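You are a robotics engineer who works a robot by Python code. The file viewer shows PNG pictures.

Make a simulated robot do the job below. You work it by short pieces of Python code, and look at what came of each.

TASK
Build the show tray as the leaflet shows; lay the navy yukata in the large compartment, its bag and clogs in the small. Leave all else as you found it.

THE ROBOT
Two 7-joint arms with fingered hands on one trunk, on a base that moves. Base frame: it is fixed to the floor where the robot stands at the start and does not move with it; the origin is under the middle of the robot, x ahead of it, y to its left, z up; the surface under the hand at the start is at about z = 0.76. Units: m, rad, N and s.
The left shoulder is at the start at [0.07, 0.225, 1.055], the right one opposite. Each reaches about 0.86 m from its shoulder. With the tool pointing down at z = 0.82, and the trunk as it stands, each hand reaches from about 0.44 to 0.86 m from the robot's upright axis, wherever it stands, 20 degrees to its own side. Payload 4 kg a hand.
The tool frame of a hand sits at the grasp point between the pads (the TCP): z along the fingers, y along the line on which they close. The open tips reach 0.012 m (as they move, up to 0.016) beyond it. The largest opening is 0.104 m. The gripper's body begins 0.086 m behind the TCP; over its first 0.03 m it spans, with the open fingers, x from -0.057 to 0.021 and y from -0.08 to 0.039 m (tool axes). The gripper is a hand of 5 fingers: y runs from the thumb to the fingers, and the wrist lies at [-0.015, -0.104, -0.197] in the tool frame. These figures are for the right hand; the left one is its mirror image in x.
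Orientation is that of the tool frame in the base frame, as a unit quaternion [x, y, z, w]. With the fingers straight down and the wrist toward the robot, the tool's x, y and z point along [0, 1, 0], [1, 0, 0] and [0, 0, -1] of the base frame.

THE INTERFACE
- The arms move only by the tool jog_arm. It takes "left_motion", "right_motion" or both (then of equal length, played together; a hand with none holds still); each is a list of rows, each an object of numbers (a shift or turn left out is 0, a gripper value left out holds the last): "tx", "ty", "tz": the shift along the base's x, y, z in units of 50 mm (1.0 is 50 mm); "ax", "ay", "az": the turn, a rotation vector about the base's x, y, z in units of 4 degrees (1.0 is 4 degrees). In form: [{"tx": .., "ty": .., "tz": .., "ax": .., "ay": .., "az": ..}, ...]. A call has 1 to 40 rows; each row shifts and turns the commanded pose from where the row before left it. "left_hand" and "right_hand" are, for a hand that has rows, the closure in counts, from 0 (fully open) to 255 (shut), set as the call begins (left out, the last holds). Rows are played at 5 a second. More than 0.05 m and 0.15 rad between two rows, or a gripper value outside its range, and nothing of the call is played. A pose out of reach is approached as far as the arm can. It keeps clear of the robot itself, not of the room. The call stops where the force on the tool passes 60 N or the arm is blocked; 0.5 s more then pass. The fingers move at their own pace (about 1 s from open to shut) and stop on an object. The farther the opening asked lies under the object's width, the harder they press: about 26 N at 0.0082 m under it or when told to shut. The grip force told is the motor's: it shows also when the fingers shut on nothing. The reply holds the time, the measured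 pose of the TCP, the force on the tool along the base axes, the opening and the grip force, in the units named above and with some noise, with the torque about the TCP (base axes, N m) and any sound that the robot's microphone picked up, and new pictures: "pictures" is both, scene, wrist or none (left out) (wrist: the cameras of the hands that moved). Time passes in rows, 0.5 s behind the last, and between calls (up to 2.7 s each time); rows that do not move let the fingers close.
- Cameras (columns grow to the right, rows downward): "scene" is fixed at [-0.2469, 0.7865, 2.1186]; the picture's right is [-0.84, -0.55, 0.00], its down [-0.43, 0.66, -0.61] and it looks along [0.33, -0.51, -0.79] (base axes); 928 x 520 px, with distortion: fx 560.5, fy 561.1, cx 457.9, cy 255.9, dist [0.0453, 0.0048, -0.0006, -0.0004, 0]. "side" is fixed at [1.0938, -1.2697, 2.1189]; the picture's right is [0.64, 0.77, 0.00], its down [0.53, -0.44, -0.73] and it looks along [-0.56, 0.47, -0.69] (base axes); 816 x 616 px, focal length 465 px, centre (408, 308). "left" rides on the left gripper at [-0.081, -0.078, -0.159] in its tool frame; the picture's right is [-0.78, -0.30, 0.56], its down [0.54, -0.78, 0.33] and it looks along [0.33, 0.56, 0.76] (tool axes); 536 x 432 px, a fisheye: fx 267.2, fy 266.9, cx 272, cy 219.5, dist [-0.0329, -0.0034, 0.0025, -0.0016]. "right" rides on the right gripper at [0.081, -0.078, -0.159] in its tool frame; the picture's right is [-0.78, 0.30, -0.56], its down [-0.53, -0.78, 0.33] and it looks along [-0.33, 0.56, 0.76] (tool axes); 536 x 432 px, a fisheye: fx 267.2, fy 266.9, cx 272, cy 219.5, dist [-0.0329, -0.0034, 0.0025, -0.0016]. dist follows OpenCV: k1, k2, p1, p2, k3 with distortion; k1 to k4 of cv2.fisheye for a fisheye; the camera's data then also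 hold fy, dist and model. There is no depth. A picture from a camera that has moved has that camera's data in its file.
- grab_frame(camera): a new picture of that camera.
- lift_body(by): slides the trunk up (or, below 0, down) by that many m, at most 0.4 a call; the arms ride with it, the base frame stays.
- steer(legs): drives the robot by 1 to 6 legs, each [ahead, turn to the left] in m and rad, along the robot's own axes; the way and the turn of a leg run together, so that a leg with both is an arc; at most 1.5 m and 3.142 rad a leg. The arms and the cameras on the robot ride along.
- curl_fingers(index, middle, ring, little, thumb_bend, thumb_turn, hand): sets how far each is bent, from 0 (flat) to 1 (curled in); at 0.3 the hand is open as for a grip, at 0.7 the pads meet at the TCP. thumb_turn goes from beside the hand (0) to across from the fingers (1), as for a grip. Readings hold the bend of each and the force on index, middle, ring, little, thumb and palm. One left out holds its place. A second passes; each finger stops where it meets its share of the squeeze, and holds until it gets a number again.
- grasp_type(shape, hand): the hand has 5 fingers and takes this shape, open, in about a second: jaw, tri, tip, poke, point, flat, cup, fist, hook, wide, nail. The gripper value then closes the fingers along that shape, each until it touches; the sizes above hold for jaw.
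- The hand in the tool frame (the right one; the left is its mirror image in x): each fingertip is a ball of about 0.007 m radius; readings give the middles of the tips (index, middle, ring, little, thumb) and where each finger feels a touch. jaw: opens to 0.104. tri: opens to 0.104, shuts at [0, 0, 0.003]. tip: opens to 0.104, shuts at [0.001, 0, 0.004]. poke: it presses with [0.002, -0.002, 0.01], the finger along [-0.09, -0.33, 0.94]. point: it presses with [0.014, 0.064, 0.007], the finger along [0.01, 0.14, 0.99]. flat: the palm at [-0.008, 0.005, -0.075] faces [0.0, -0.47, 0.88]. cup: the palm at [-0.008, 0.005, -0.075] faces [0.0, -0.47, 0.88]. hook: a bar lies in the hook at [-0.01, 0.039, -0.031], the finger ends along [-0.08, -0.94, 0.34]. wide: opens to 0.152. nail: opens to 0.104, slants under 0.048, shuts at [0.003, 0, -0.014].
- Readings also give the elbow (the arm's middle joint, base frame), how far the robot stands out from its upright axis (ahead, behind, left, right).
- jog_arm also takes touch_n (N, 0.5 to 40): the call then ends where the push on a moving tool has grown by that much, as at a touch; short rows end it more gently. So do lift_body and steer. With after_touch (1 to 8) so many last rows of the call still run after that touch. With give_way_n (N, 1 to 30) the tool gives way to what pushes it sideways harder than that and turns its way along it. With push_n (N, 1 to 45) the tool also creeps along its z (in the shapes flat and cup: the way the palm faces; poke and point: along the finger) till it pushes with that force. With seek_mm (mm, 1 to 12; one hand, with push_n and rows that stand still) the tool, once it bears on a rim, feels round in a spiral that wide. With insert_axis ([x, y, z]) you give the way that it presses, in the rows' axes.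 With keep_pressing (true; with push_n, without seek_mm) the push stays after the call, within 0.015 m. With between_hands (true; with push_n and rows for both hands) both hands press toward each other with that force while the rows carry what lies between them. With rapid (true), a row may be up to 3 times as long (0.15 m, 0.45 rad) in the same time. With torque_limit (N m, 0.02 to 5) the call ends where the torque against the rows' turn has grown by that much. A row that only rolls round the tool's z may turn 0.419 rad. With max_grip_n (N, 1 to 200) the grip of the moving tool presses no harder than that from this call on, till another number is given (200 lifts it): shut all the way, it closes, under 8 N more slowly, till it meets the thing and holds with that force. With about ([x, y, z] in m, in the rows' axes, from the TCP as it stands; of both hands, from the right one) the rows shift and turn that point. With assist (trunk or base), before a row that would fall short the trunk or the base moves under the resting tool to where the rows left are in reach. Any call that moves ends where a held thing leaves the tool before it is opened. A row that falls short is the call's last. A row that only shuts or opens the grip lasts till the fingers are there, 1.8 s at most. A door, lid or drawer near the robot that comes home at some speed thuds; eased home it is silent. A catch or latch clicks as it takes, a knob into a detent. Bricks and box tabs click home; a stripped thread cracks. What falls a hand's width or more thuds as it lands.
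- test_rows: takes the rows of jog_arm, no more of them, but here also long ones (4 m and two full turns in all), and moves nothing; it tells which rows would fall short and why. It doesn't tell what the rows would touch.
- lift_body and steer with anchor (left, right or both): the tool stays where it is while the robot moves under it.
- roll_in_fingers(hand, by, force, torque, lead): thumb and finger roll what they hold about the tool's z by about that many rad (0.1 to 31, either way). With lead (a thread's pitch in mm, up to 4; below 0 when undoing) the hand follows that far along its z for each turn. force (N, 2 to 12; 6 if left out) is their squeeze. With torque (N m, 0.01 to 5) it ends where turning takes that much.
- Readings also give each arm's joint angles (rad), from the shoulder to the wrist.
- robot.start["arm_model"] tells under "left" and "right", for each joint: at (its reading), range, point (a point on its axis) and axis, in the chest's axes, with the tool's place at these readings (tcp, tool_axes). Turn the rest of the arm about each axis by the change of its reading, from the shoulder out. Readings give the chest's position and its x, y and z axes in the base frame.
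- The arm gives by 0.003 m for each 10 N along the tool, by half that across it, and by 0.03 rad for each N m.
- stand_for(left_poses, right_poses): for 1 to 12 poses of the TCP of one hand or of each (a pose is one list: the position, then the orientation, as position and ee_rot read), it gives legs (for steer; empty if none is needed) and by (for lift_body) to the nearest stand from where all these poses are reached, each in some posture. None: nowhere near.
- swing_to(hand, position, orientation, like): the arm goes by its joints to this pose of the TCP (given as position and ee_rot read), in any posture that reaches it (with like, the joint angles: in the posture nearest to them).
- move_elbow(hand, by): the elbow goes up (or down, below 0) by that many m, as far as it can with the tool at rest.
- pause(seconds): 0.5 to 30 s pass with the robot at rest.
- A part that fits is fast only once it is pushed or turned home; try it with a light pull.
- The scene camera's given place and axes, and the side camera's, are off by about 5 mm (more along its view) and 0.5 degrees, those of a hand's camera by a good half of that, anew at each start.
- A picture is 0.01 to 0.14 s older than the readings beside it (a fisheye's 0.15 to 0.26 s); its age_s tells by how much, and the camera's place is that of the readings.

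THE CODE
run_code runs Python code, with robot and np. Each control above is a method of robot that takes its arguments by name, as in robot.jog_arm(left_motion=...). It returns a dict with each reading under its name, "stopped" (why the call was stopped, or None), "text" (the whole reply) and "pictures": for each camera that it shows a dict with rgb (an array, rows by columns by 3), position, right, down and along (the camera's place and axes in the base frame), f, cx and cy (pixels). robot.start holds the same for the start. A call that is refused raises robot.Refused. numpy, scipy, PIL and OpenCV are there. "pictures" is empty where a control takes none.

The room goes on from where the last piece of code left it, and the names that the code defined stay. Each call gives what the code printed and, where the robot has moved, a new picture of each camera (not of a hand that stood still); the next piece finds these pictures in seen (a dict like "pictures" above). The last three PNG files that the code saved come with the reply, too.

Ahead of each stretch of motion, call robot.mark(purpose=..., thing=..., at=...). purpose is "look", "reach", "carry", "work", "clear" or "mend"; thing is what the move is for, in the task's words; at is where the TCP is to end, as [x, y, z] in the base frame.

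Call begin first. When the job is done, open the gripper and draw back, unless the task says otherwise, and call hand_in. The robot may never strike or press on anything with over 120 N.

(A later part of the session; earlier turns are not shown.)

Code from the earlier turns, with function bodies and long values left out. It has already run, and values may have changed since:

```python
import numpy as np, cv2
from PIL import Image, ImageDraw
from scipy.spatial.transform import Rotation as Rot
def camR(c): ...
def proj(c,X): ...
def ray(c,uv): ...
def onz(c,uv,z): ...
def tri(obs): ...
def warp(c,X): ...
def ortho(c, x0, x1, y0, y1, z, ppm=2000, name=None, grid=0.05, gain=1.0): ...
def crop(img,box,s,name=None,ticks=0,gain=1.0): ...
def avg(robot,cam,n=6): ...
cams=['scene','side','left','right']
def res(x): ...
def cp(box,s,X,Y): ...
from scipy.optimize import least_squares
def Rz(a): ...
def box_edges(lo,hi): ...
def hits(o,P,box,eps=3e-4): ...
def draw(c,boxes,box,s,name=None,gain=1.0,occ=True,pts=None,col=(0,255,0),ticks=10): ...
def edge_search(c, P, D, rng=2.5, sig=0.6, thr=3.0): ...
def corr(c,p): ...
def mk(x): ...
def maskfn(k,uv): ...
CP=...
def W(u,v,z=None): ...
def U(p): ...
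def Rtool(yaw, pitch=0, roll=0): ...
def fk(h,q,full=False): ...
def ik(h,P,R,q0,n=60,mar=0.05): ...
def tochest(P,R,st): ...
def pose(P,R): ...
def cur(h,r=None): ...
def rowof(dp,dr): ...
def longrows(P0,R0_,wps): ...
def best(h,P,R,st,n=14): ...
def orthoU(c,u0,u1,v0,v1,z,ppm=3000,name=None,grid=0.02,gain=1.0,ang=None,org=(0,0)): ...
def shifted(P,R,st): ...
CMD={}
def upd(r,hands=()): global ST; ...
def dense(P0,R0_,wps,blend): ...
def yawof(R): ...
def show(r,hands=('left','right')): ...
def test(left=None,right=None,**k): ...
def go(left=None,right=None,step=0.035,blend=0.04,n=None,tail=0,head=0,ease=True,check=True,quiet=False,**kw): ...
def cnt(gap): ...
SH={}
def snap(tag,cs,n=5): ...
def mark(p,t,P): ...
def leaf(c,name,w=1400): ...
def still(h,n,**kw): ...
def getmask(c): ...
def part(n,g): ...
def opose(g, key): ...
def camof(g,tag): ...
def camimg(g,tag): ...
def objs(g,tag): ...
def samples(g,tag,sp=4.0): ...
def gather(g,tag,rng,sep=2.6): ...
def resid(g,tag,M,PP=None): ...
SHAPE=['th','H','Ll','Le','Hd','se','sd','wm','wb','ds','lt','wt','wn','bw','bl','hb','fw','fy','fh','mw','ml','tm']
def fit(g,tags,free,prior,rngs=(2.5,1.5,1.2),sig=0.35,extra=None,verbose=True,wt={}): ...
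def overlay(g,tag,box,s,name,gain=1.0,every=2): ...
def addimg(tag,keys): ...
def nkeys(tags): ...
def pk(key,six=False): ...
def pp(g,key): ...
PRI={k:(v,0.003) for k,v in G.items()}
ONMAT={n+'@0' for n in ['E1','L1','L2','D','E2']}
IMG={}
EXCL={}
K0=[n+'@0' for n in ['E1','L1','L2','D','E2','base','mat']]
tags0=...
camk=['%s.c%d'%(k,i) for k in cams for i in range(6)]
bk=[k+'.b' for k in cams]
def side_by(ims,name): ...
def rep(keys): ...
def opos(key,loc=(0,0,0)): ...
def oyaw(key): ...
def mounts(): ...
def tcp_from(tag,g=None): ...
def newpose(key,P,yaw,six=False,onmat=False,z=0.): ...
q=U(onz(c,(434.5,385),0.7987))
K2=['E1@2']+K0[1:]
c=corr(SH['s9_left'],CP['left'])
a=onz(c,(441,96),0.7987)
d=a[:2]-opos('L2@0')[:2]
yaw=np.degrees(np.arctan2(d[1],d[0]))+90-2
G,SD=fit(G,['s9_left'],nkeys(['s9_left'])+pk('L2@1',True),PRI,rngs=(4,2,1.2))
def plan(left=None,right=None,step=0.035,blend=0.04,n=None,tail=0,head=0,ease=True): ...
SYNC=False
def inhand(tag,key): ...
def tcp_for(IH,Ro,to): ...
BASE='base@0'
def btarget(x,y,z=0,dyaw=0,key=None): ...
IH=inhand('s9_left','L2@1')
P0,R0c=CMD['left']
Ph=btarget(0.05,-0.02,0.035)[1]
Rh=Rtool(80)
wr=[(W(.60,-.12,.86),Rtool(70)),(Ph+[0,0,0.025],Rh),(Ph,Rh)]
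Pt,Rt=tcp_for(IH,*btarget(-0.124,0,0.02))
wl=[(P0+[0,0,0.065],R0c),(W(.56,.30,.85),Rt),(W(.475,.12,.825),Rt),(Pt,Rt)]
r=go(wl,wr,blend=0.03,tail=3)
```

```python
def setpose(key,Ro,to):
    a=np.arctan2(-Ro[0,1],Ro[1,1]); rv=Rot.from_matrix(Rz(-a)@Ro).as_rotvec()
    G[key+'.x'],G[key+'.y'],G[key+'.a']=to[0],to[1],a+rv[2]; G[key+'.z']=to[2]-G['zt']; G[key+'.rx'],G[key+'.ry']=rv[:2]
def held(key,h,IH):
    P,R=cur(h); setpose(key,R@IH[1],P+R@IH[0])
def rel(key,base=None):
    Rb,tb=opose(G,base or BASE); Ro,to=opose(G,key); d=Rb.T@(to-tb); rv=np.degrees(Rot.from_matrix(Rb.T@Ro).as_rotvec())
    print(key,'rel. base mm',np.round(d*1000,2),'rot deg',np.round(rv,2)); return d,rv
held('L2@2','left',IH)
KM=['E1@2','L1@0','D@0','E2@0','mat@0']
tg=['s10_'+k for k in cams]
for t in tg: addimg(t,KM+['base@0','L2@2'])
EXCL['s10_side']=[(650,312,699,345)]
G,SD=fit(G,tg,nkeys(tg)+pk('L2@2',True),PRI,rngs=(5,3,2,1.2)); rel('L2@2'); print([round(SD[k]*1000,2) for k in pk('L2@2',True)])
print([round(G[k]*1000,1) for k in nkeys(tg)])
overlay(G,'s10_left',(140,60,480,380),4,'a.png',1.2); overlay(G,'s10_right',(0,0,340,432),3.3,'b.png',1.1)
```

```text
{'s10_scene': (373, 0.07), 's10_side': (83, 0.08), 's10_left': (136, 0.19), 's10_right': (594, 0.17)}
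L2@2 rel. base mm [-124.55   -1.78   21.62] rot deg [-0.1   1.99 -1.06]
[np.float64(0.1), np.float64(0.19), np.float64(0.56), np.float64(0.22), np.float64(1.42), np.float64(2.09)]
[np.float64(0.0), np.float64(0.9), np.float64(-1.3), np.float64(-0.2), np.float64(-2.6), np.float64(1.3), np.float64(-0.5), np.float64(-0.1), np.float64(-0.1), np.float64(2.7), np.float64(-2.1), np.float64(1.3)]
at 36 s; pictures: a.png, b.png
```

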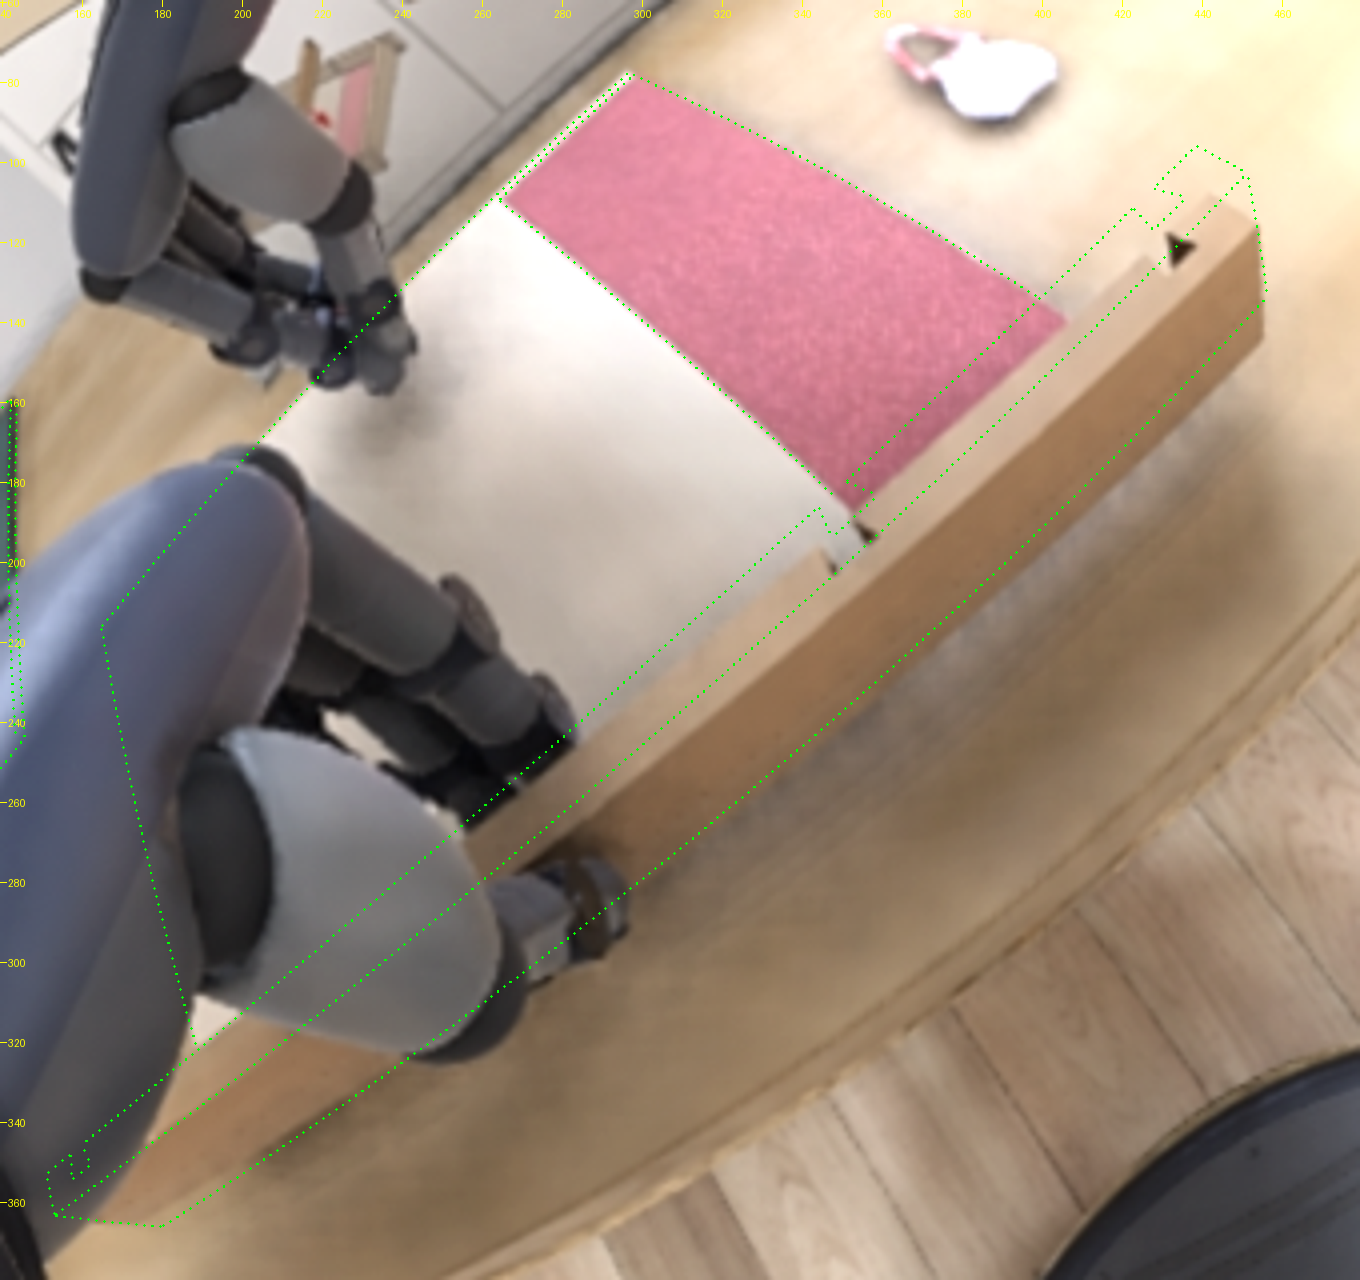

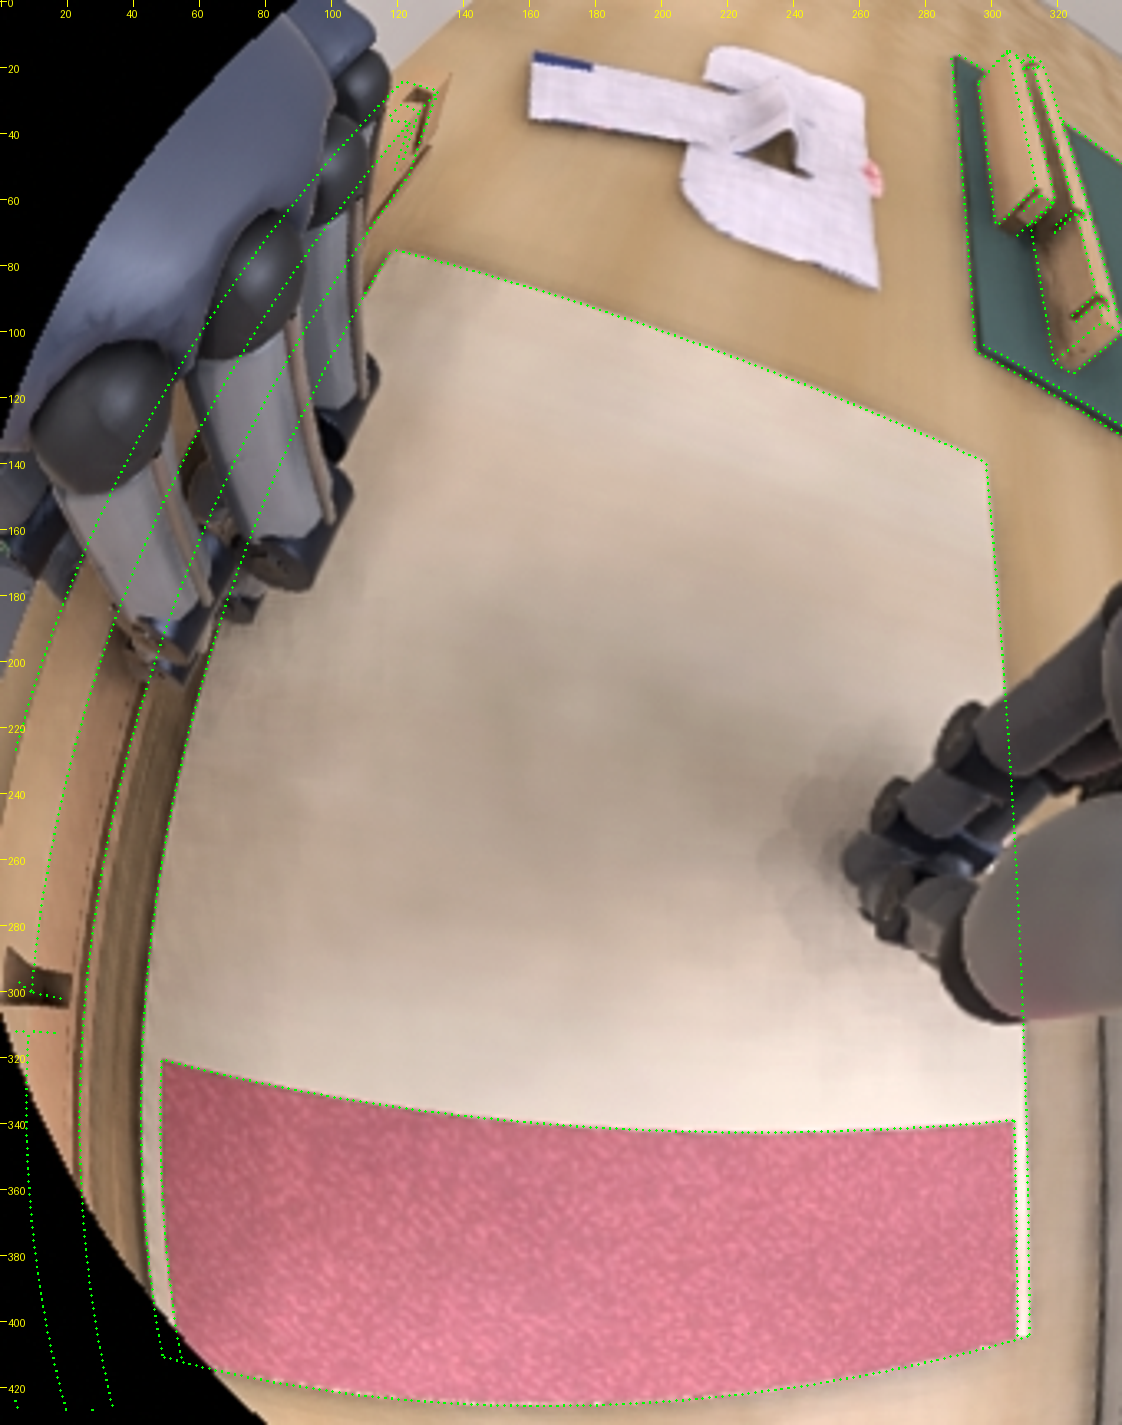

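```python
def ptinit(key,obsl,six=True):
    ks=pk(key,six); x0=np.array([G[k] for k in ks])
    def f(x):
        g=dict(G); g.update(zip(ks,x)); R,t=opose(g,key)
        return np.r_[np.concatenate([proj(camof(g,tag),R@np.array(p)+t)-uv for tag,p,uv in obsl]),(x-x0)*5]
    s=least_squares(f,x0,x_scale=0.01); G.update(zip(ks,s.x)); print('pt res',np.round(s.fun[:-len(ks)],1))
H=G['H'];L=G['Ll']/2
b1=((140,60),4); b2=((0,0),3.3)
ptinit('L2@2',[('s10_left',(-.006,-L,H),cp(*b1,1259,222)),('s10_left',(-.006,-L,0),cp(*b1,1264,338)),('s10_left',(.006,-L,H),cp(*b1,1211,195)),('s10_left',(.006,G['sd']+.003,H),cp(*b1,822,547)),
 ('s10_right',(-.0005,G['sd']+.005,H),cp(*b2,9,945)),('s10_right',(.006,G['sd']+.003,H),cp(*b2,30,968)),('s10_right',(.006,L,H),cp(*b2,451,73))])
rel('L2@2')
G,SD=fit(G,tg,nkeys(tg)+pk('L2@2',True),PRI,rngs=(2.5,1.5,1.2)); rel('L2@2'); print([round(SD[k]*1000,2) for k in pk('L2@2',True)])
print([round(G[k]*1000,1) for k in nkeys(tg)])
overlay(G,'s10_left',(140,60,480,380),4,'a.png',1.2); overlay(G,'s10_right',(0,0,200,432),3.3,'b.png',1.1)
side_by([crop(SH['s10_right'],(100,10,160,90),10),crop(SH['s10_right'],(0,260,70,340),10)],'c.png')
```

```text
pt res [-0.4  1.1 -0.2  0.9 -0.8 -0.1 -0.3 -1.6 -1.7 -0.   0.2  0.2 -0.3  0.9]
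L2@2 rel. base mm [-123.79    2.9    19.67] rot deg [ 1.87 -1.4  -1.96]
{'s10_scene': (375, 0.07), 's10_side': (83, 0.08), 's10_left': (295, 0.11), 's10_right': (590, 0.18)}
L2@2 rel. base mm [-122.68    3.12   20.61] rot deg [ 1.93 -1.72 -1.79]
[np.float64(0.08), np.float64(0.07), np.float64(0.5), np.float64(0.16), np.float64(0.95), np.float64(1.72)]
[np.float64(-0.8), np.float64(-0.4), np.float64(0.2), np.float64(0.6), np.float64(-3.2), np.float64(0.8), np.float64(-0.6), np.float64(-0.0), np.float64(-0.1), np.float64(2.7), np.float64(-2.3), np.float64(1.4)]
at 36 s; pictures: a.png, b.png, c.png
```

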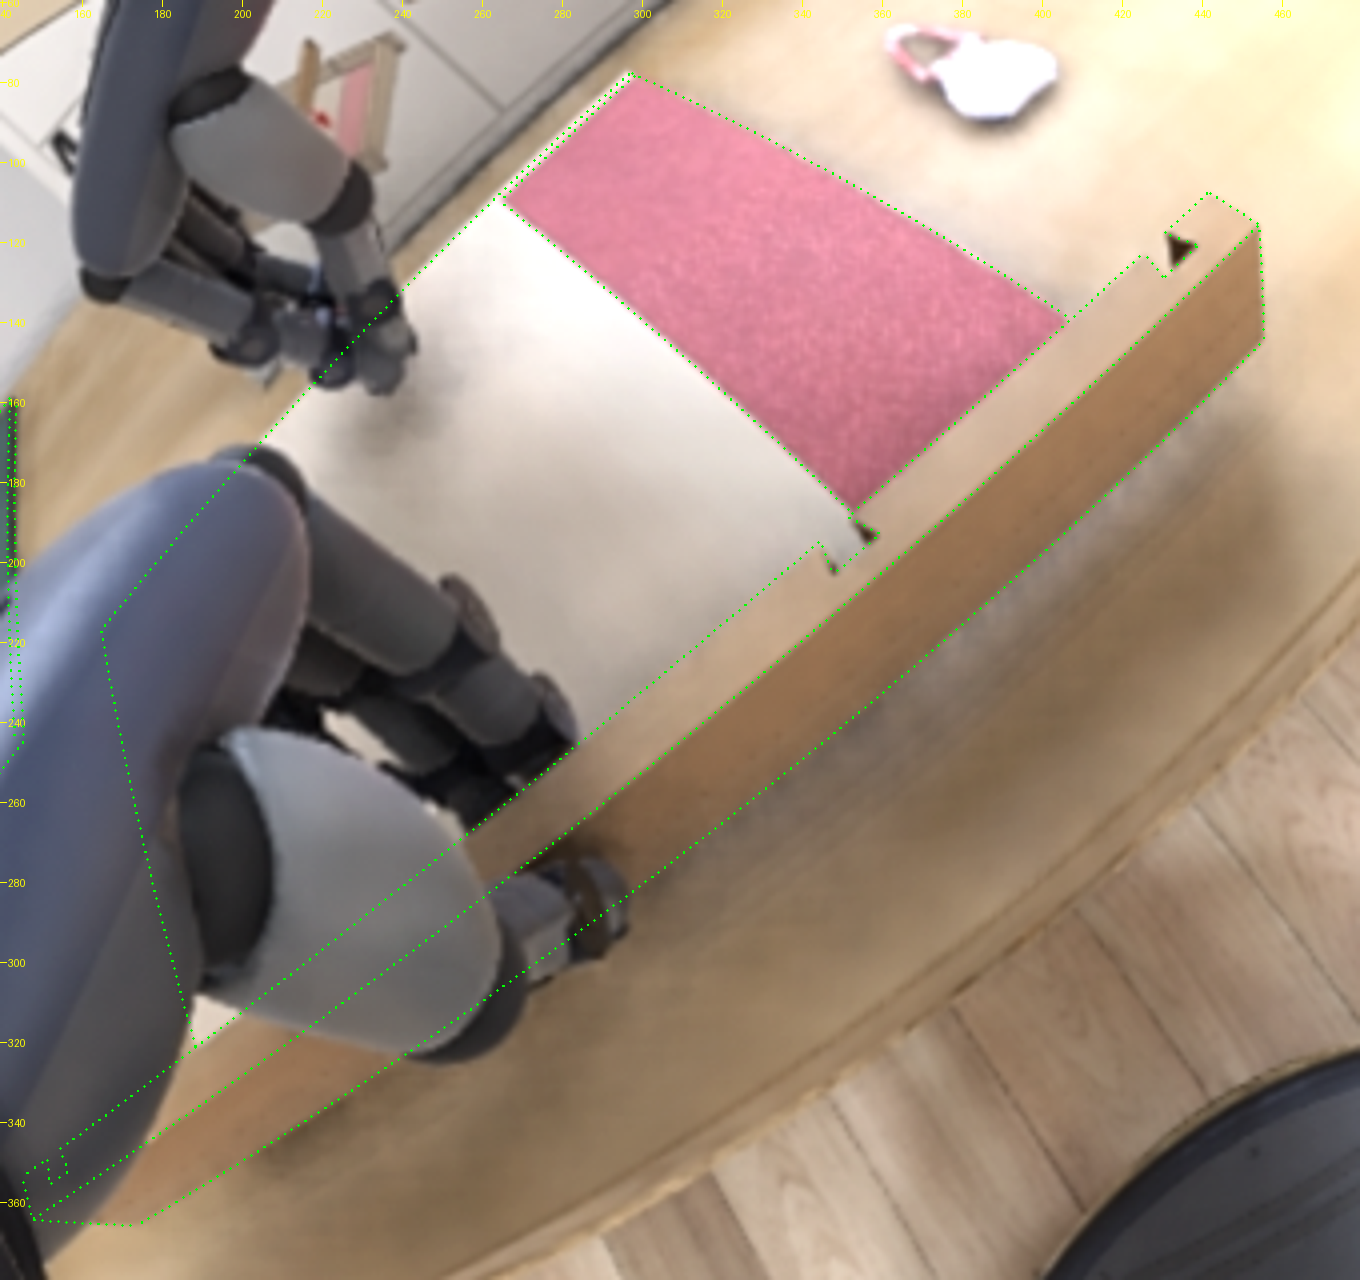

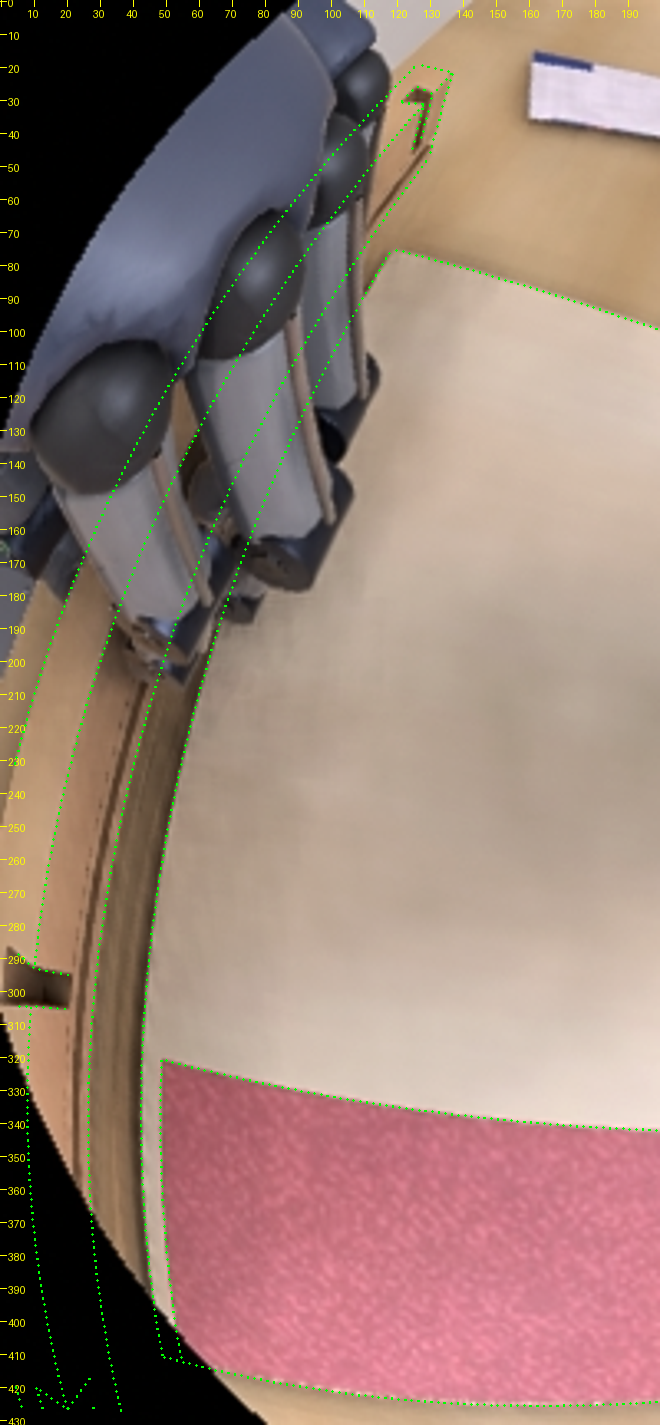

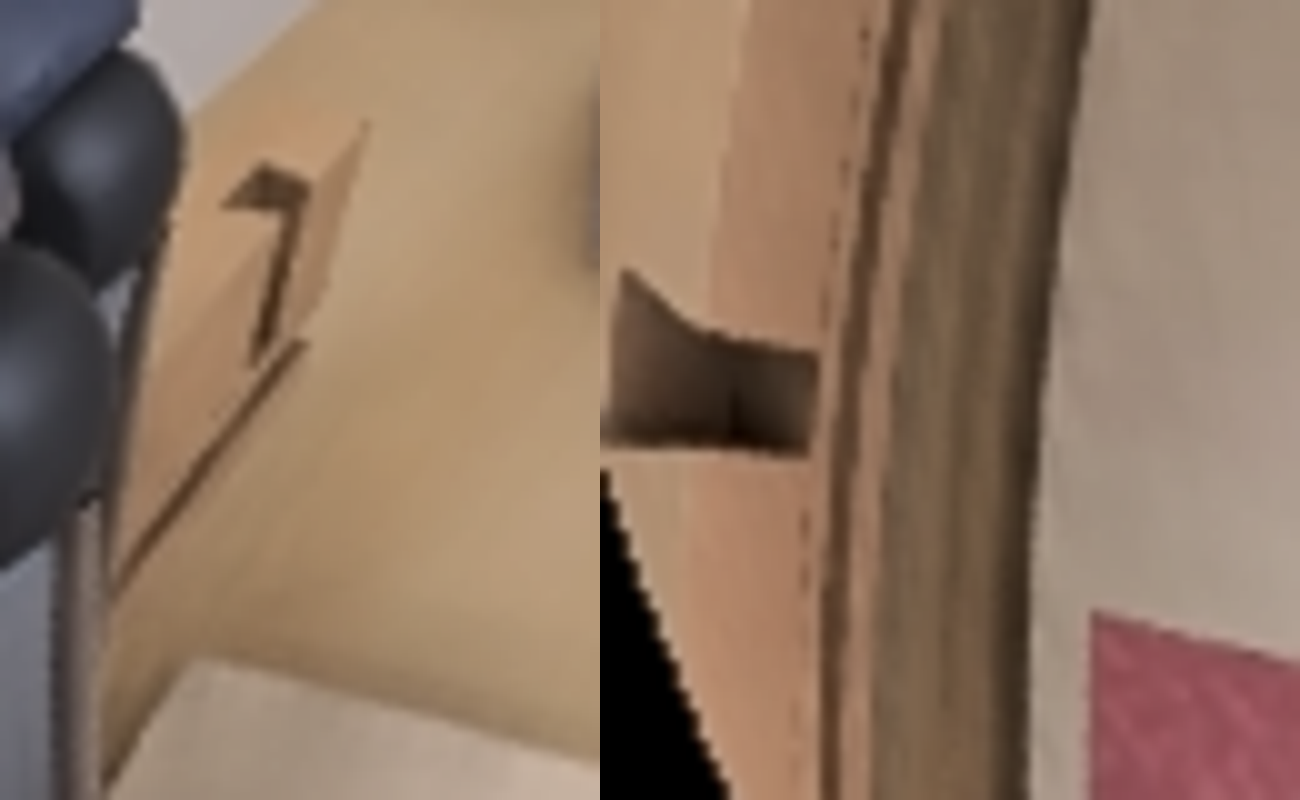

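```python
def plane_view(c,R,t,o,ex,ey,w,h,ppm,name=None,gain=1.0):
    a,b=np.meshgrid(np.arange(int(w*ppm))/ppm,np.arange(int(h*ppm))/ppm)
    X=(np.array(o)+a[...,None]*np.array(ex)+b[...,None]*np.array(ey))@R.T+t
    im=np.clip(warp(c,X)*gain,0,255).astype(np.uint8)
    if name: Image.fromarray(im).save(name)
    return im
Ro,to=opose(G,'L2@2')
im=plane_view(camimg(G,'s10_right'),Ro,to,(0.006,-0.09,0.04),(0,1,0),(0,0,-1),0.08,0.046,10000,'a.png',1.3)
prof=im[:,330:600].mean((1,2)); zz=0.04-np.arange(len(prof))/10000
print([(round(z*1000,1),int(p)) for z,p in zip(zz[250::5],prof[250::5])])
tags1=tags0+['s8_left','s9_left']+tg
allk=K0+['E1@1','E1@2']
G,SD=fit(G,tags1,camk+bk+nkeys(tags1)+[a for k in allk for a in pk(k)]+pk('L2@1',True)+pk('L2@2',True)+['zt']+SHAPE,PRI,rngs=(1.2,1.2))
rep(allk); d,rv=rel('L2@2')
print({t:np.round([G['%s.n%d'%(t,i)]*1000 for i in range(6)],1).tolist() for t in tags1 if t+'.n0' in G})
```

```text
[(np.float64(15.0), 143), (np.float64(14.5), 139), (np.float64(14.0), 136), (np.float64(13.5), 136), (np.float64(13.0), 138), (np.float64(12.5), 143), (np.float64(12.0), 148), (np.float64(11.5), 150), (np.float64(11.0), 145), (np.float64(10.5), 135), (np.float64(10.0), 120), (np.float64(9.5), 104), (np.float64(9.0), 89), (np.float64(8.5), 79), (np.float64(8.0), 74), (np.float64(7.5), 72), (np.float64(7.0), 73), (np.float64(6.5), 77), (np.float64(6.0), 86), (np.float64(5.5), 98), (np.float64(5.0), 113), (np.float64(4.5), 127), (np.float64(4.0), 138), (np.float64(3.5), 145), (np.float64(3.0), 147), (np.float64(2.5), 148), (np.float64(2.0), 147), (np.float64(1.5), 146), (np.float64(1.0), 145), (np.float64(0.5), 142), (np.float64(0.0), 136), (np.float64(-0.5), 129), (np.float64(-1.0), 120), (np.float64(-1.5), 113), (np.float64(-2.0), 107), (np.float64(-2.5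), 103), (np.float64(-3.0), 101), (np.float64(-3.5), 101), (np.float64(-4.0), 101), (np.float64(-4.5), 102), (np.float64(-5.0), 102), (np.float64(-5.5), 103)]
{'s0_scene': (427, 0.06), 's0_side': (103, 0.1), 's0_left': (416, 0.06), 's0_right': (321, 0.09), 's1_left': (482, 0.07), 's1_right': (251, 0.09), 's2_left': (244, 0.09), 's2_right': (126, 0.11), 's4_left': (303, 0.08), 's5_left': (275, 0.05), 's5_right': (170, 0.1), 's6_left': (473, 0.09), 's7_left': (939, 0.1), 's7_scene': (314, 0.06), 's7_side': (109, 0.08), 's8_left': (931, 0.08), 's9_left': (968, 0.07), 's10_scene': (374, 0.07), 's10_side': (87, 0.09), 's10_left': (292, 0.11), 's10_right': (613, 0.16)}
{'zt': (760.0, 0.85), 'th': (12.0, 0.03), 'H': (33.5, 0.05), 'Ll': (335.6, 0.38), 'Le': (210.3, 0.28), 'Hd': (23.0, 0.06), 'se': (151.0, 0.18), 'sd': (-71.9, 0.14), 'wm': (6.2, 0.11), 'wb': (9.9, 0.18), 'ds': (6.5, 0.04), 'lt': (6.9, 0.11), 'wt': (9.0, 0.25), 'wn': (6.0, 0.29), 'bw': (218.9, 0.2), 'bl': (289.3, 0.26), 'hb': (8.7, 0.17), 'fw': (209.4, 0.21), 'fy': (-78.2, 0.08), 'fh': (0.4, 0.07), 'mw': (299.4, 0.32), 'ml': (357.9, 0.37), 'tm': (5.2, 0.13)}
scene [ 0.0012 -0.0029 -0.0023  0.0009  0.0036  0.0046] 0.06
side [ 0.0054 -0.0019  0.0026 -0.0019 -0.003  -0.0021] 0.07
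left [-0.0018 -0.0011  0.0045  0.0028  0.001   0.0041] 0.36
right [-0.0031 -0.0014 -0.0025  0.0024 -0.0027 -0.0007] 0.09
E1@0 u 0.7150 v 0.3574 yaw 9.32
L1@0 u 0.7508 v 0.4136 yaw 9.99
L2@0 u 0.8412 v 0.4030 yaw 14.84
D@0 u 0.9038 v 0.3973 yaw 17.44
E2@0 u 0.9872 v 0.3870 yaw 9.83
base@0 u 0.5903 v 0.0073 yaw 11.90
mat@0 u 0.8526 v 0.4072 yaw 9.81
E1@1 u 0.7225 v 0.4177 yaw 9.21
E1@2 u 0.7258 v 0.4440 yaw 9.21
L2@2 rel. base mm [-122.4     3.12   21.17] rot deg [ 1.87 -1.83 -1.77]
{'s0_left': [-0.1, 1.7, 0.0, -0.0, 1.2, -1.6], 's0_right': [0.3, 1.5, -1.1, -0.3, 1.2, -0.5], 's1_left': [0.4, -0.2, 3.7, 1.0, 0.2, -0.7], 's1_right': [0.1, -1.4, 1.9, 1.2, -1.4, 0.7], 's2_left': [0.5, -0.5, -0.4, 0.2, -0.0, -1.0], 's2_right': [-0.1, 0.0, -0.7, -1.4, 1.0, -0.8], 's4_left': [0.1, -0.3, -0.6, -0.4, 0.5, 0.7], 's5_left': [0.4, -1.4, -1.2, -2.3, -0.7, -0.5], 's5_right': [-0.5, -0.4, -0.6, -1.0, 0.2, -0.4], 's6_left': [1.1, 1.2, -1.0, 0.3, -0.2, 0.6], 's7_left': [-0.1, 0.3, 0.0, -1.7, 3.2, 1.4], 's8_left': [-1.4, -1.7, -0.3, 2.9, -0.6, -0.4], 's9_left': [-0.6, 1.1, -0.0, 0.2, -0.8, 0.8], 's10_left': [-0.5, -0.4, 0.4, 0.1, -2.6, 1.2], 's10_right': [-0.2, 0.1, 0.1, 1.8, -1.2, 0.9]}
at 36 s; pictures: a.png
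```

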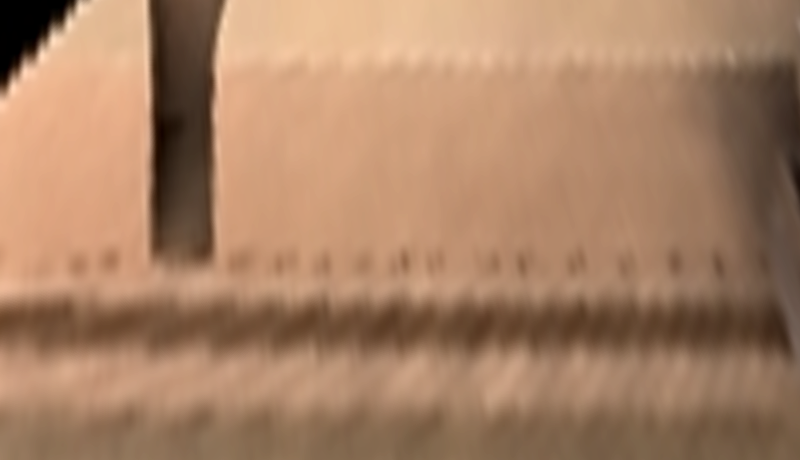

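```python
dz=G['zt']-0.759; G['zt']=0.759; G['hb']+=dz; G['tm']+=dz; G['L2@2.z']+=dz; PRI['zt']=(0.759,0.0005); PRI['hb']=(0.010,0.001); PRI['tm']=(0.006,0.002)
def moved(h,key,Ro2,to2):
    # commanded pose that takes the held part from its measured pose to (Ro2,to2)
    Ro,to=opose(G,key); D=Ro2@Ro.T; P,R=CMD[h]; return to2+D@(P-to),D@R
Pt,Rt=moved('left','L2@2',*btarget(-0.1185,0,0.002)); print(U(Pt),yawof(Rt))
mark('carry','front long rail',Pt)
Pr=CMD['right'][0].copy(); Pr[2]=0.783
r=go([(Pt+[0,0,0.010],Rt),(Pt,Rt)],[(Pr,CMD['right'][1])],n=5,blend=0.008)
mark('work','tray base',Pr-[0,0,0.003])
r=still('right',6,push_n=20,keep_pressing=True)
mark('carry','front long rail',Pt-[0,0,0.002])
r=still('left',5,push_n=4)
V=snap('s11',cams,6)
```

```text
[0.4715 0.0036 0.7824] 2.499413458474097
  > left joints allow a turn about the tool's z of: [4.887, -1.047]
  > right joints allow a turn about the tool's z of: [2.094, -0.698]
left uvz [0.4732 0.0033 0.7819] yaw 2.30 err mm [ 1.8 -0.3 -0.5] rot [-0.1  -0.19 -0.2 ] F [ 0.1 -0.7 -0.8] M [-0.02 -0.01  0.03] gap 0.004 grip 25.8 [15.3, 4.8, 1.9, 0.7, 23.0, 0.0] elbow [0.31 0.34 0.9 ]
right uvz [ 0.6415 -0.0122  0.7844] yaw 80.13 err mm [ 0.6 -0.9  1.4] rot [0.06 0.22 0.13] F [ 0.7  0.8 -0.4] M [-0.01  0.    0.02] gap 0.0 grip 26.5 [0.0, 0.0, 0.0, 0.1, 0.1, 0.1] elbow [ 0.39 -0.32  1.02]
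t 37.7 base [0.0828, -0.0009, 0.001] chest z 1.1755
  > right joints allow a turn about the tool's z of: [2.094, -0.698]
right uvz [ 0.6425 -0.0101  0.7815] yaw 80.02 err mm [ 1.6  1.2 -1.5] rot [ 0.66 -0.18  0.02] F [-0.5 -3.1 20.1] M [0.1  0.11 0.01] gap 0.0 grip 26.1 [0.0, 0.0, 0.0, 0.0, 0.0, 0.0] elbow [ 0.39 -0.32  1.02]
t 39.1 base [0.0828, -0.0009, 0.001] chest z 1.1757
  > left joints allow a turn about the tool's z of: [5.061, -1.047]
left uvz [0.471  0.0034 0.7792] yaw 2.31 err mm [-0.4 -0.2 -3.2] rot [-0.23 -0.01 -0.2 ] F [ 0.2 -0.4  2.9] M [ 0.01 -0.04 -0.02] gap 0.0041 grip 25.7 [17.6, 5.1, 2.2, 0.8, 24.0, 0.1] elbow [0.31 0.34 0.9 ]
t 40.3 base [0.0828, -0.0009, 0.001] chest z 1.1757
at 40 s; pictures: scene, right, left, side
```

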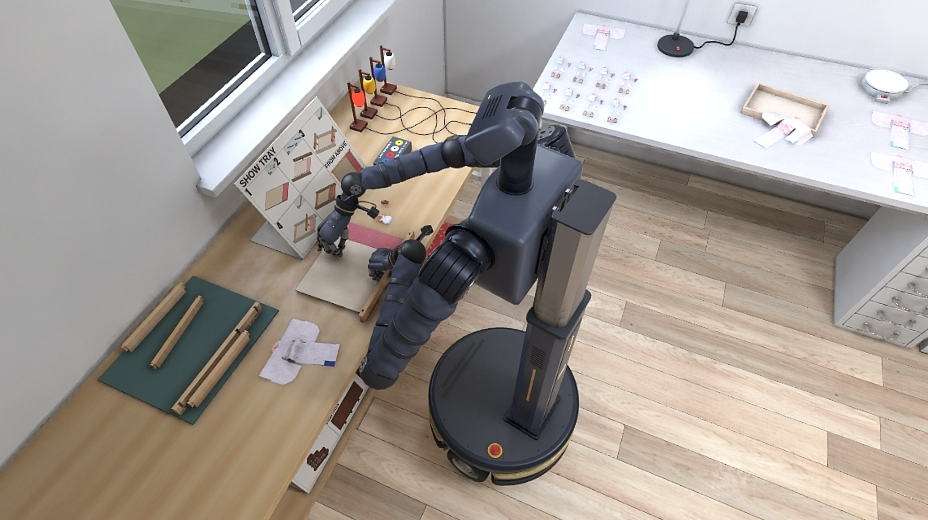

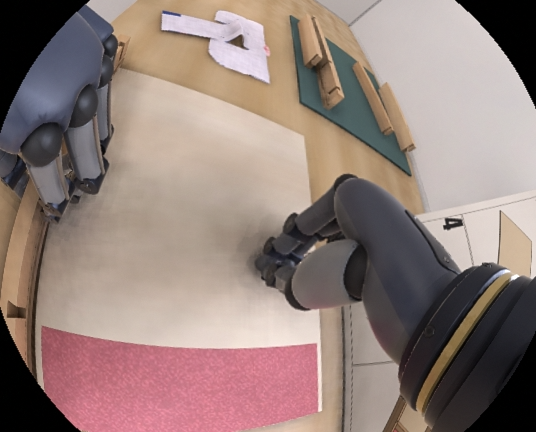

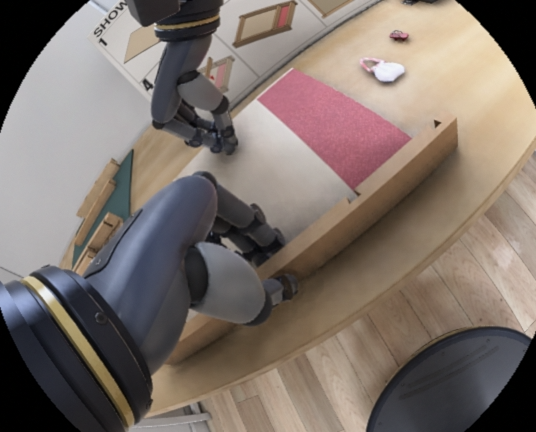

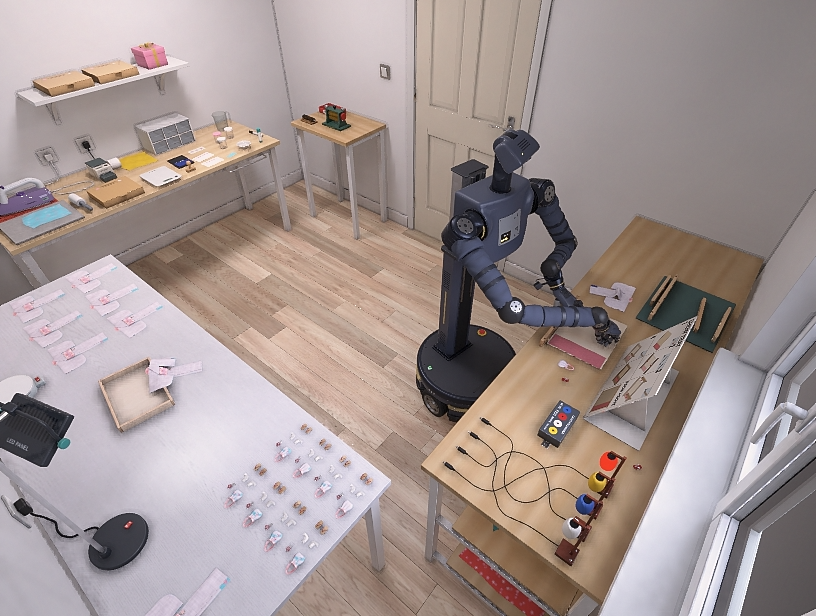

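```python
def clone(new,old):
    for a in('x','y','a','z','rx','ry'):
        if old+'.'+a in G: G[new+'.'+a]=G[old+'.'+a]
    if old in ONMAT: ONMAT.add(new)
def measure(tag,keys,six=(),three=(),cs=cams,rngs=(4,2.5,1.5,1.2)):
    global G,SD
    tg=[tag+'_'+k for k in cs]
    for t in tg:
        if t not in IMG: addimg(t,keys)
        IMG[t]=keys
    EXCL[tag+'_side']=[(650,312,699,345)]
    fr=nkeys(tg)+[a for k in six for a in pk(k,True)]+[a for k in three for a in pk(k)]
    G,SD=fit(G,tg,fr,PRI,rngs=rngs)
    print('n',[round(float(G[k])*1000,1) for k in nkeys(tg)])
clone('base@1','base@0'); BASE='base@1'; setpose('L2@3',*btarget(-0.1185,0,0))
measure('s11',KM+['base@1','L2@3'],['L2@3'],['base@1']); rel('L2@3'); print(pp(G,'base@1'))
overlay(G,'s11_left',(240,60,480,320),5.5,'a.png',1.2); overlay(G,'s11_right',(0,0,200,432),3.3,'b.png',1.1)
side_by([overlay(G,'s11_right',(95,20,155,100),10,None),overlay(G,'s11_right',(0,280,70,360),10,None)],'c.png')
```

```text
{'s11_scene': (369, 0.07), 's11_side': (85, 0.09), 's11_left': (299, 0.12), 's11_right': (582, 0.15)}
n [-0.5, -0.2, -1.2, -0.4, 0.3, 0.8, -1.0, 0.3, -0.9, 1.6, 0.8, 0.5]
L2@3 rel. base mm [-119.9    -1.49    0.64] rot deg [-0.15 -0.09 -0.96]
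base@1 u 0.5903 v 0.0073 yaw 11.89
at 40 s; pictures: a.png, b.png, c.png
```

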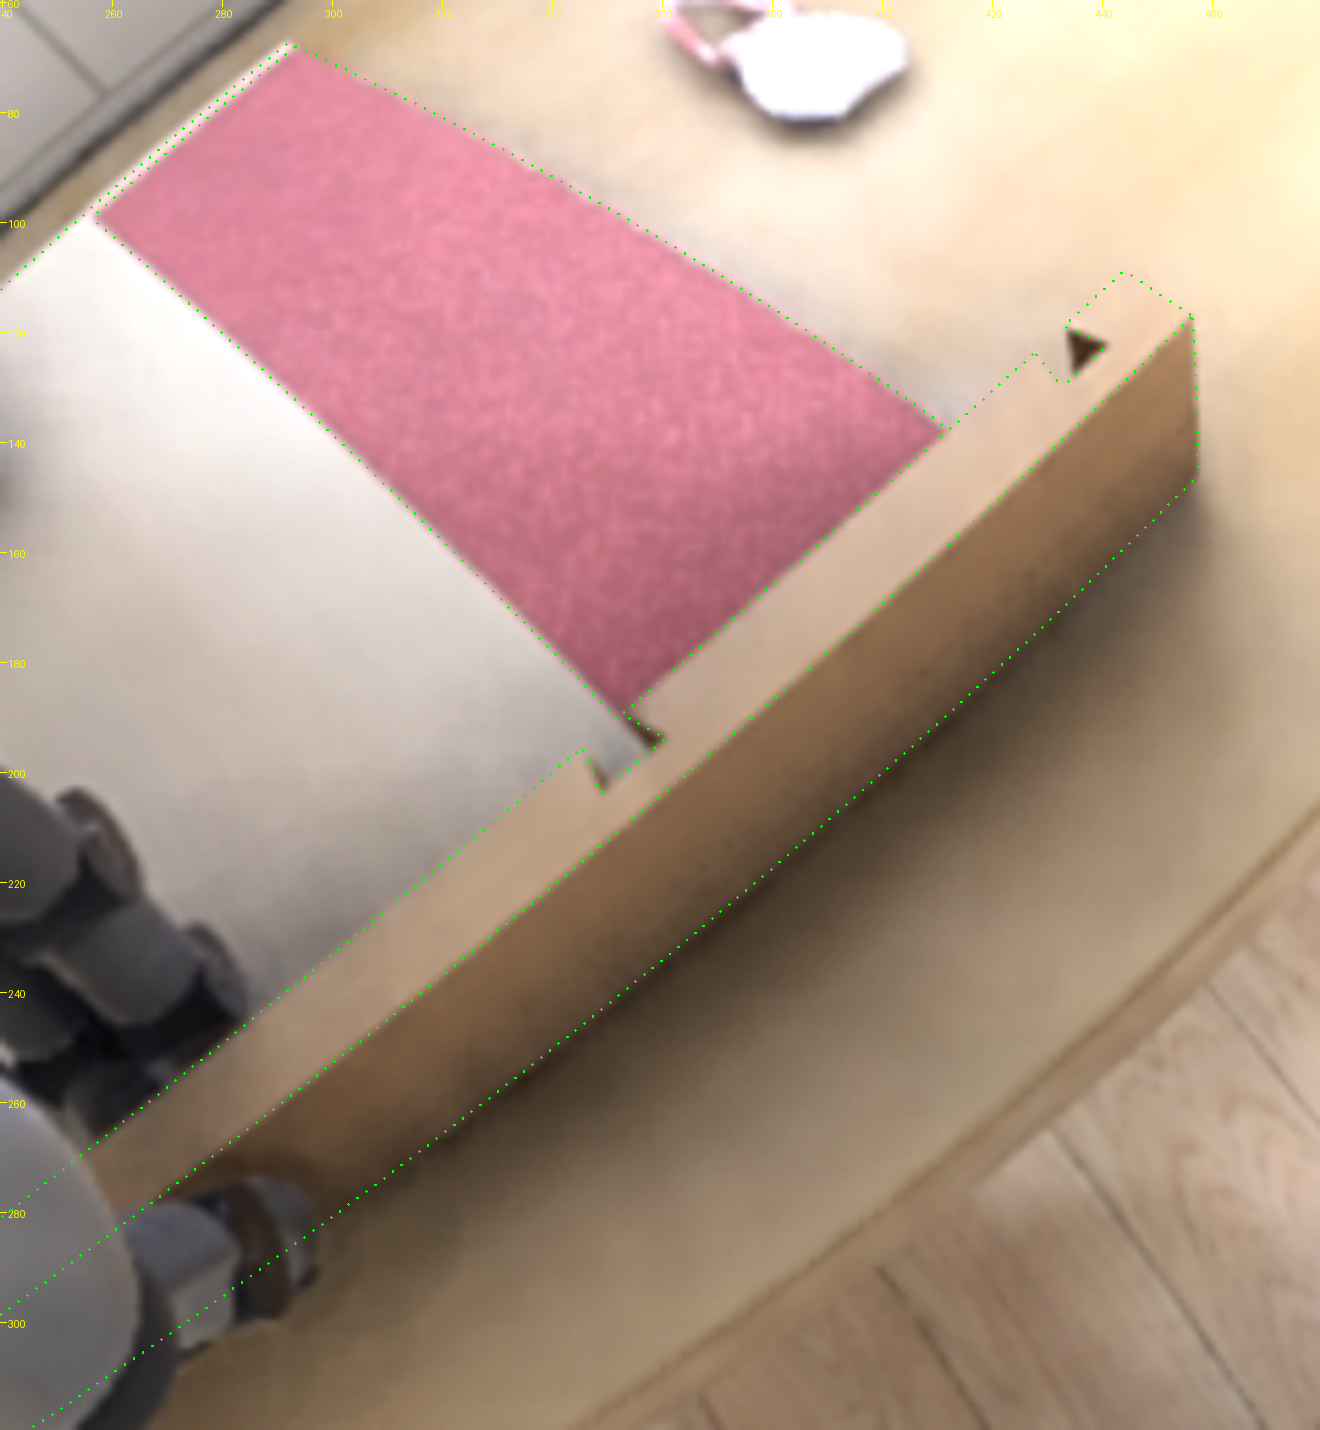

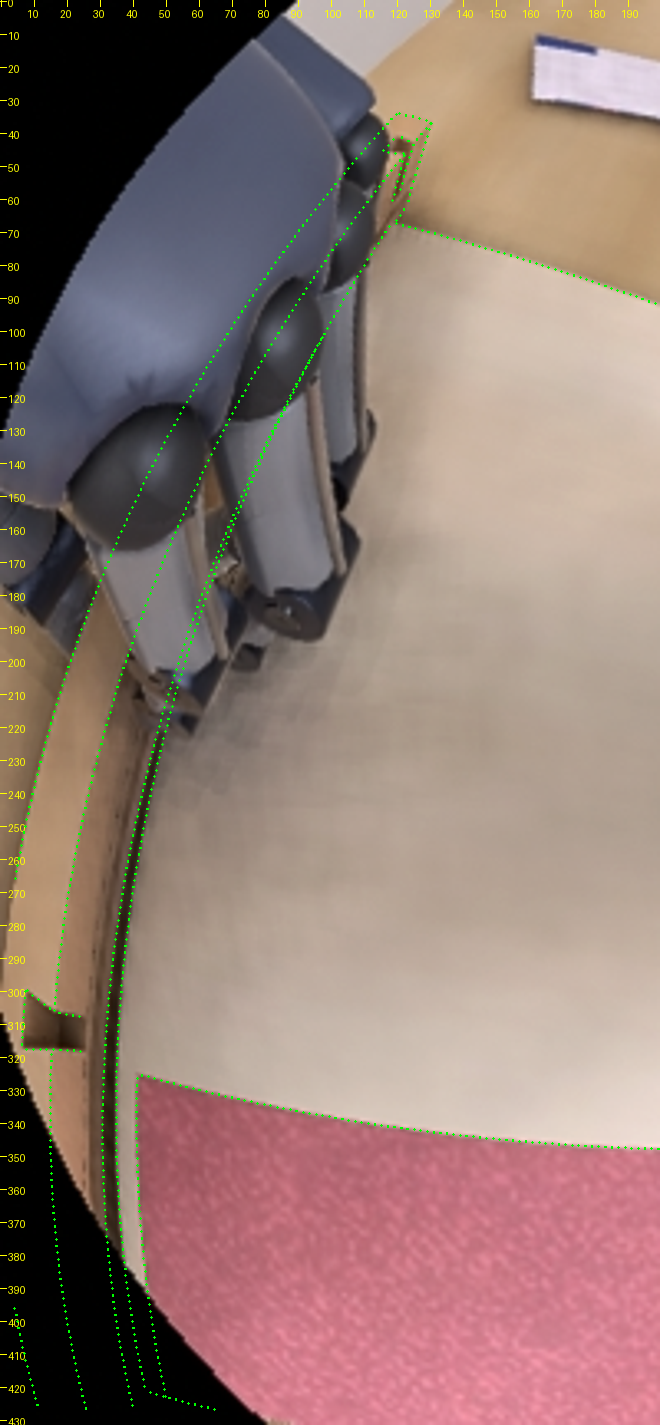

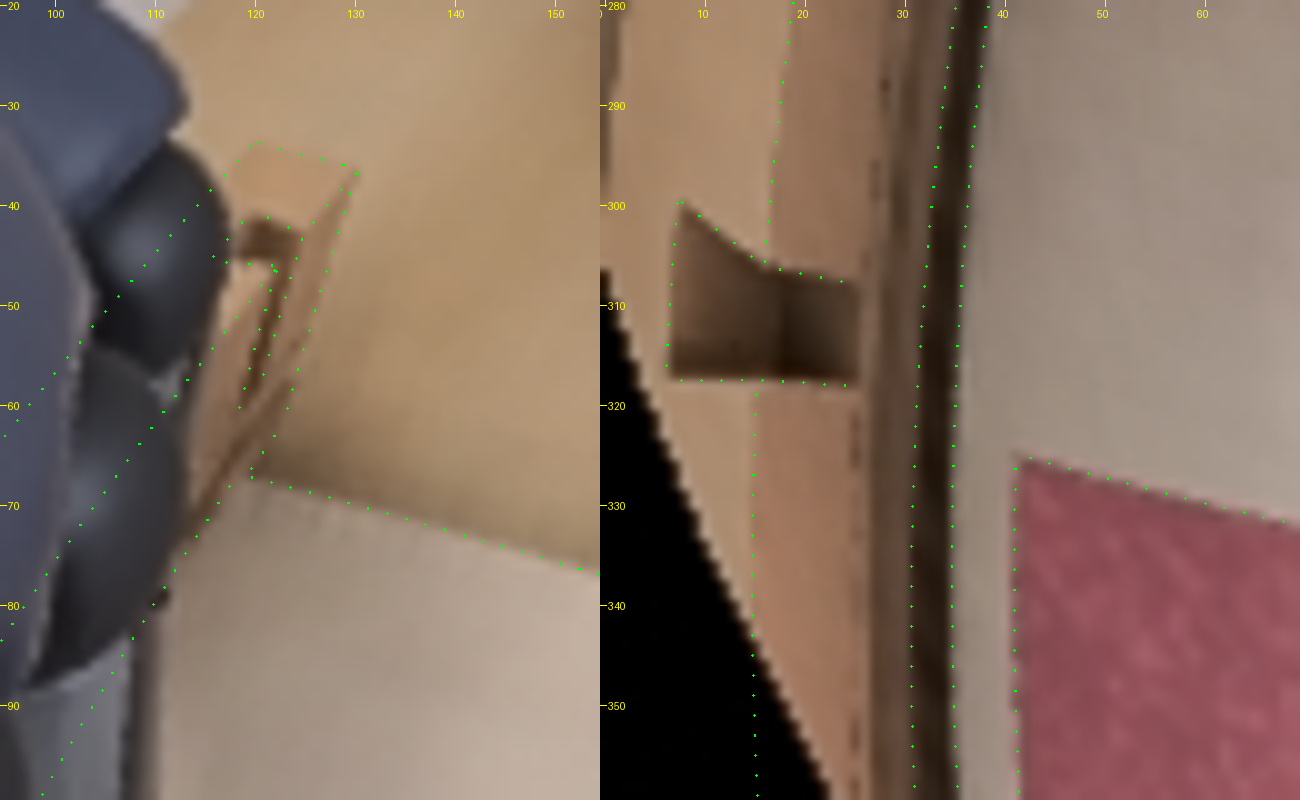

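```python
def flat_move(h,key,x,y,dyaw=0,dz=0):
    # planar correction of a held part to base-frame place (x,y) and yaw
    Ro,to=opose(G,key); Rb,tb=btarget(x,y,0,dyaw); D=Rz(np.arctan2(Rb[1,0],Rb[0,0])-np.arctan2(-Ro[0,1],Ro[1,1]))
    P,R=CMD[h]; tb[2]=to[2]+dz; return tb+D@(P-to),D@R
Pt,Rt=flat_move('left','L2@3',-0.1162,0.0002)
mark('work','front long rail',Pt+Rz(G[BASE+'.a'])@[0.005,0,0])
r=go([(Pt,Rt)],n=3,tail=2); show(r,['right'])
V=snap('s12',cams,5)
clone('L2@4','L2@3'); setpose('L2@4',*btarget(-0.1165,0,0.0005))
measure('s12',KM+['base@1','L2@4'],['L2@4'],['base@1']); rel('L2@4'); print(pp(G,'base@1'))
side_by([overlay(G,'s12_right',(95,20,155,100),10,None),overlay(G,'s12_right',(0,280,70,360),10,None)],'c.png')
```

```text
> left joints allow a turn about the tool's z of: [4.887, -1.047]
left uvz [0.4743 0.0026 0.7809] yaw 3.03 err mm [-0.3 -2.6  1.7] rot [ 0.14 -0.14 -0.42] F [-1.8 -2.1  3. ] M [0.   0.01 0.  ] gap 0.0037 grip 25.8 [18.5, 5.4, 2.0, 0.9, 23.9, 0.0] elbow [0.31 0.34 0.9 ]
t 41.4 base [0.0828, -0.0009, 0.001] chest z 1.1757
  > left joints allow a turn about the tool's z of: [4.887, -1.047]
right uvz [ 0.6424 -0.0101  0.7815] yaw 80.02 err mm [-0.1  0.   0. ] rot [ 0.66 -0.18  0.02] F [ 0.7 -3.4 19.1] M [0.13 0.08 0.06] gap 0.0 grip 26.2 [0.0, 0.0, 0.0, 0.1, 0.0, 0.0] elbow [ 0.39 -0.32  1.02]
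t 41.4 base [0.0828, -0.0009, 0.001] chest z 1.1757
{'s12_scene': (366, 0.07), 's12_side': (85, 0.09), 's12_left': (291, 0.11), 's12_right': (568, 0.18)}
n [-0.1, 0.0, -1.2, 1.1, -0.3, 1.0, -0.9, 0.3, -1.0, 1.8, 1.1, 0.4]
L2@4 rel. base mm [-117.41   -0.35    0.6 ] rot deg [-0.15 -0.29 -0.28]
base@1 u 0.5904 v 0.0073 yaw 11.88
at 41 s; pictures: scene, side, c.png
```

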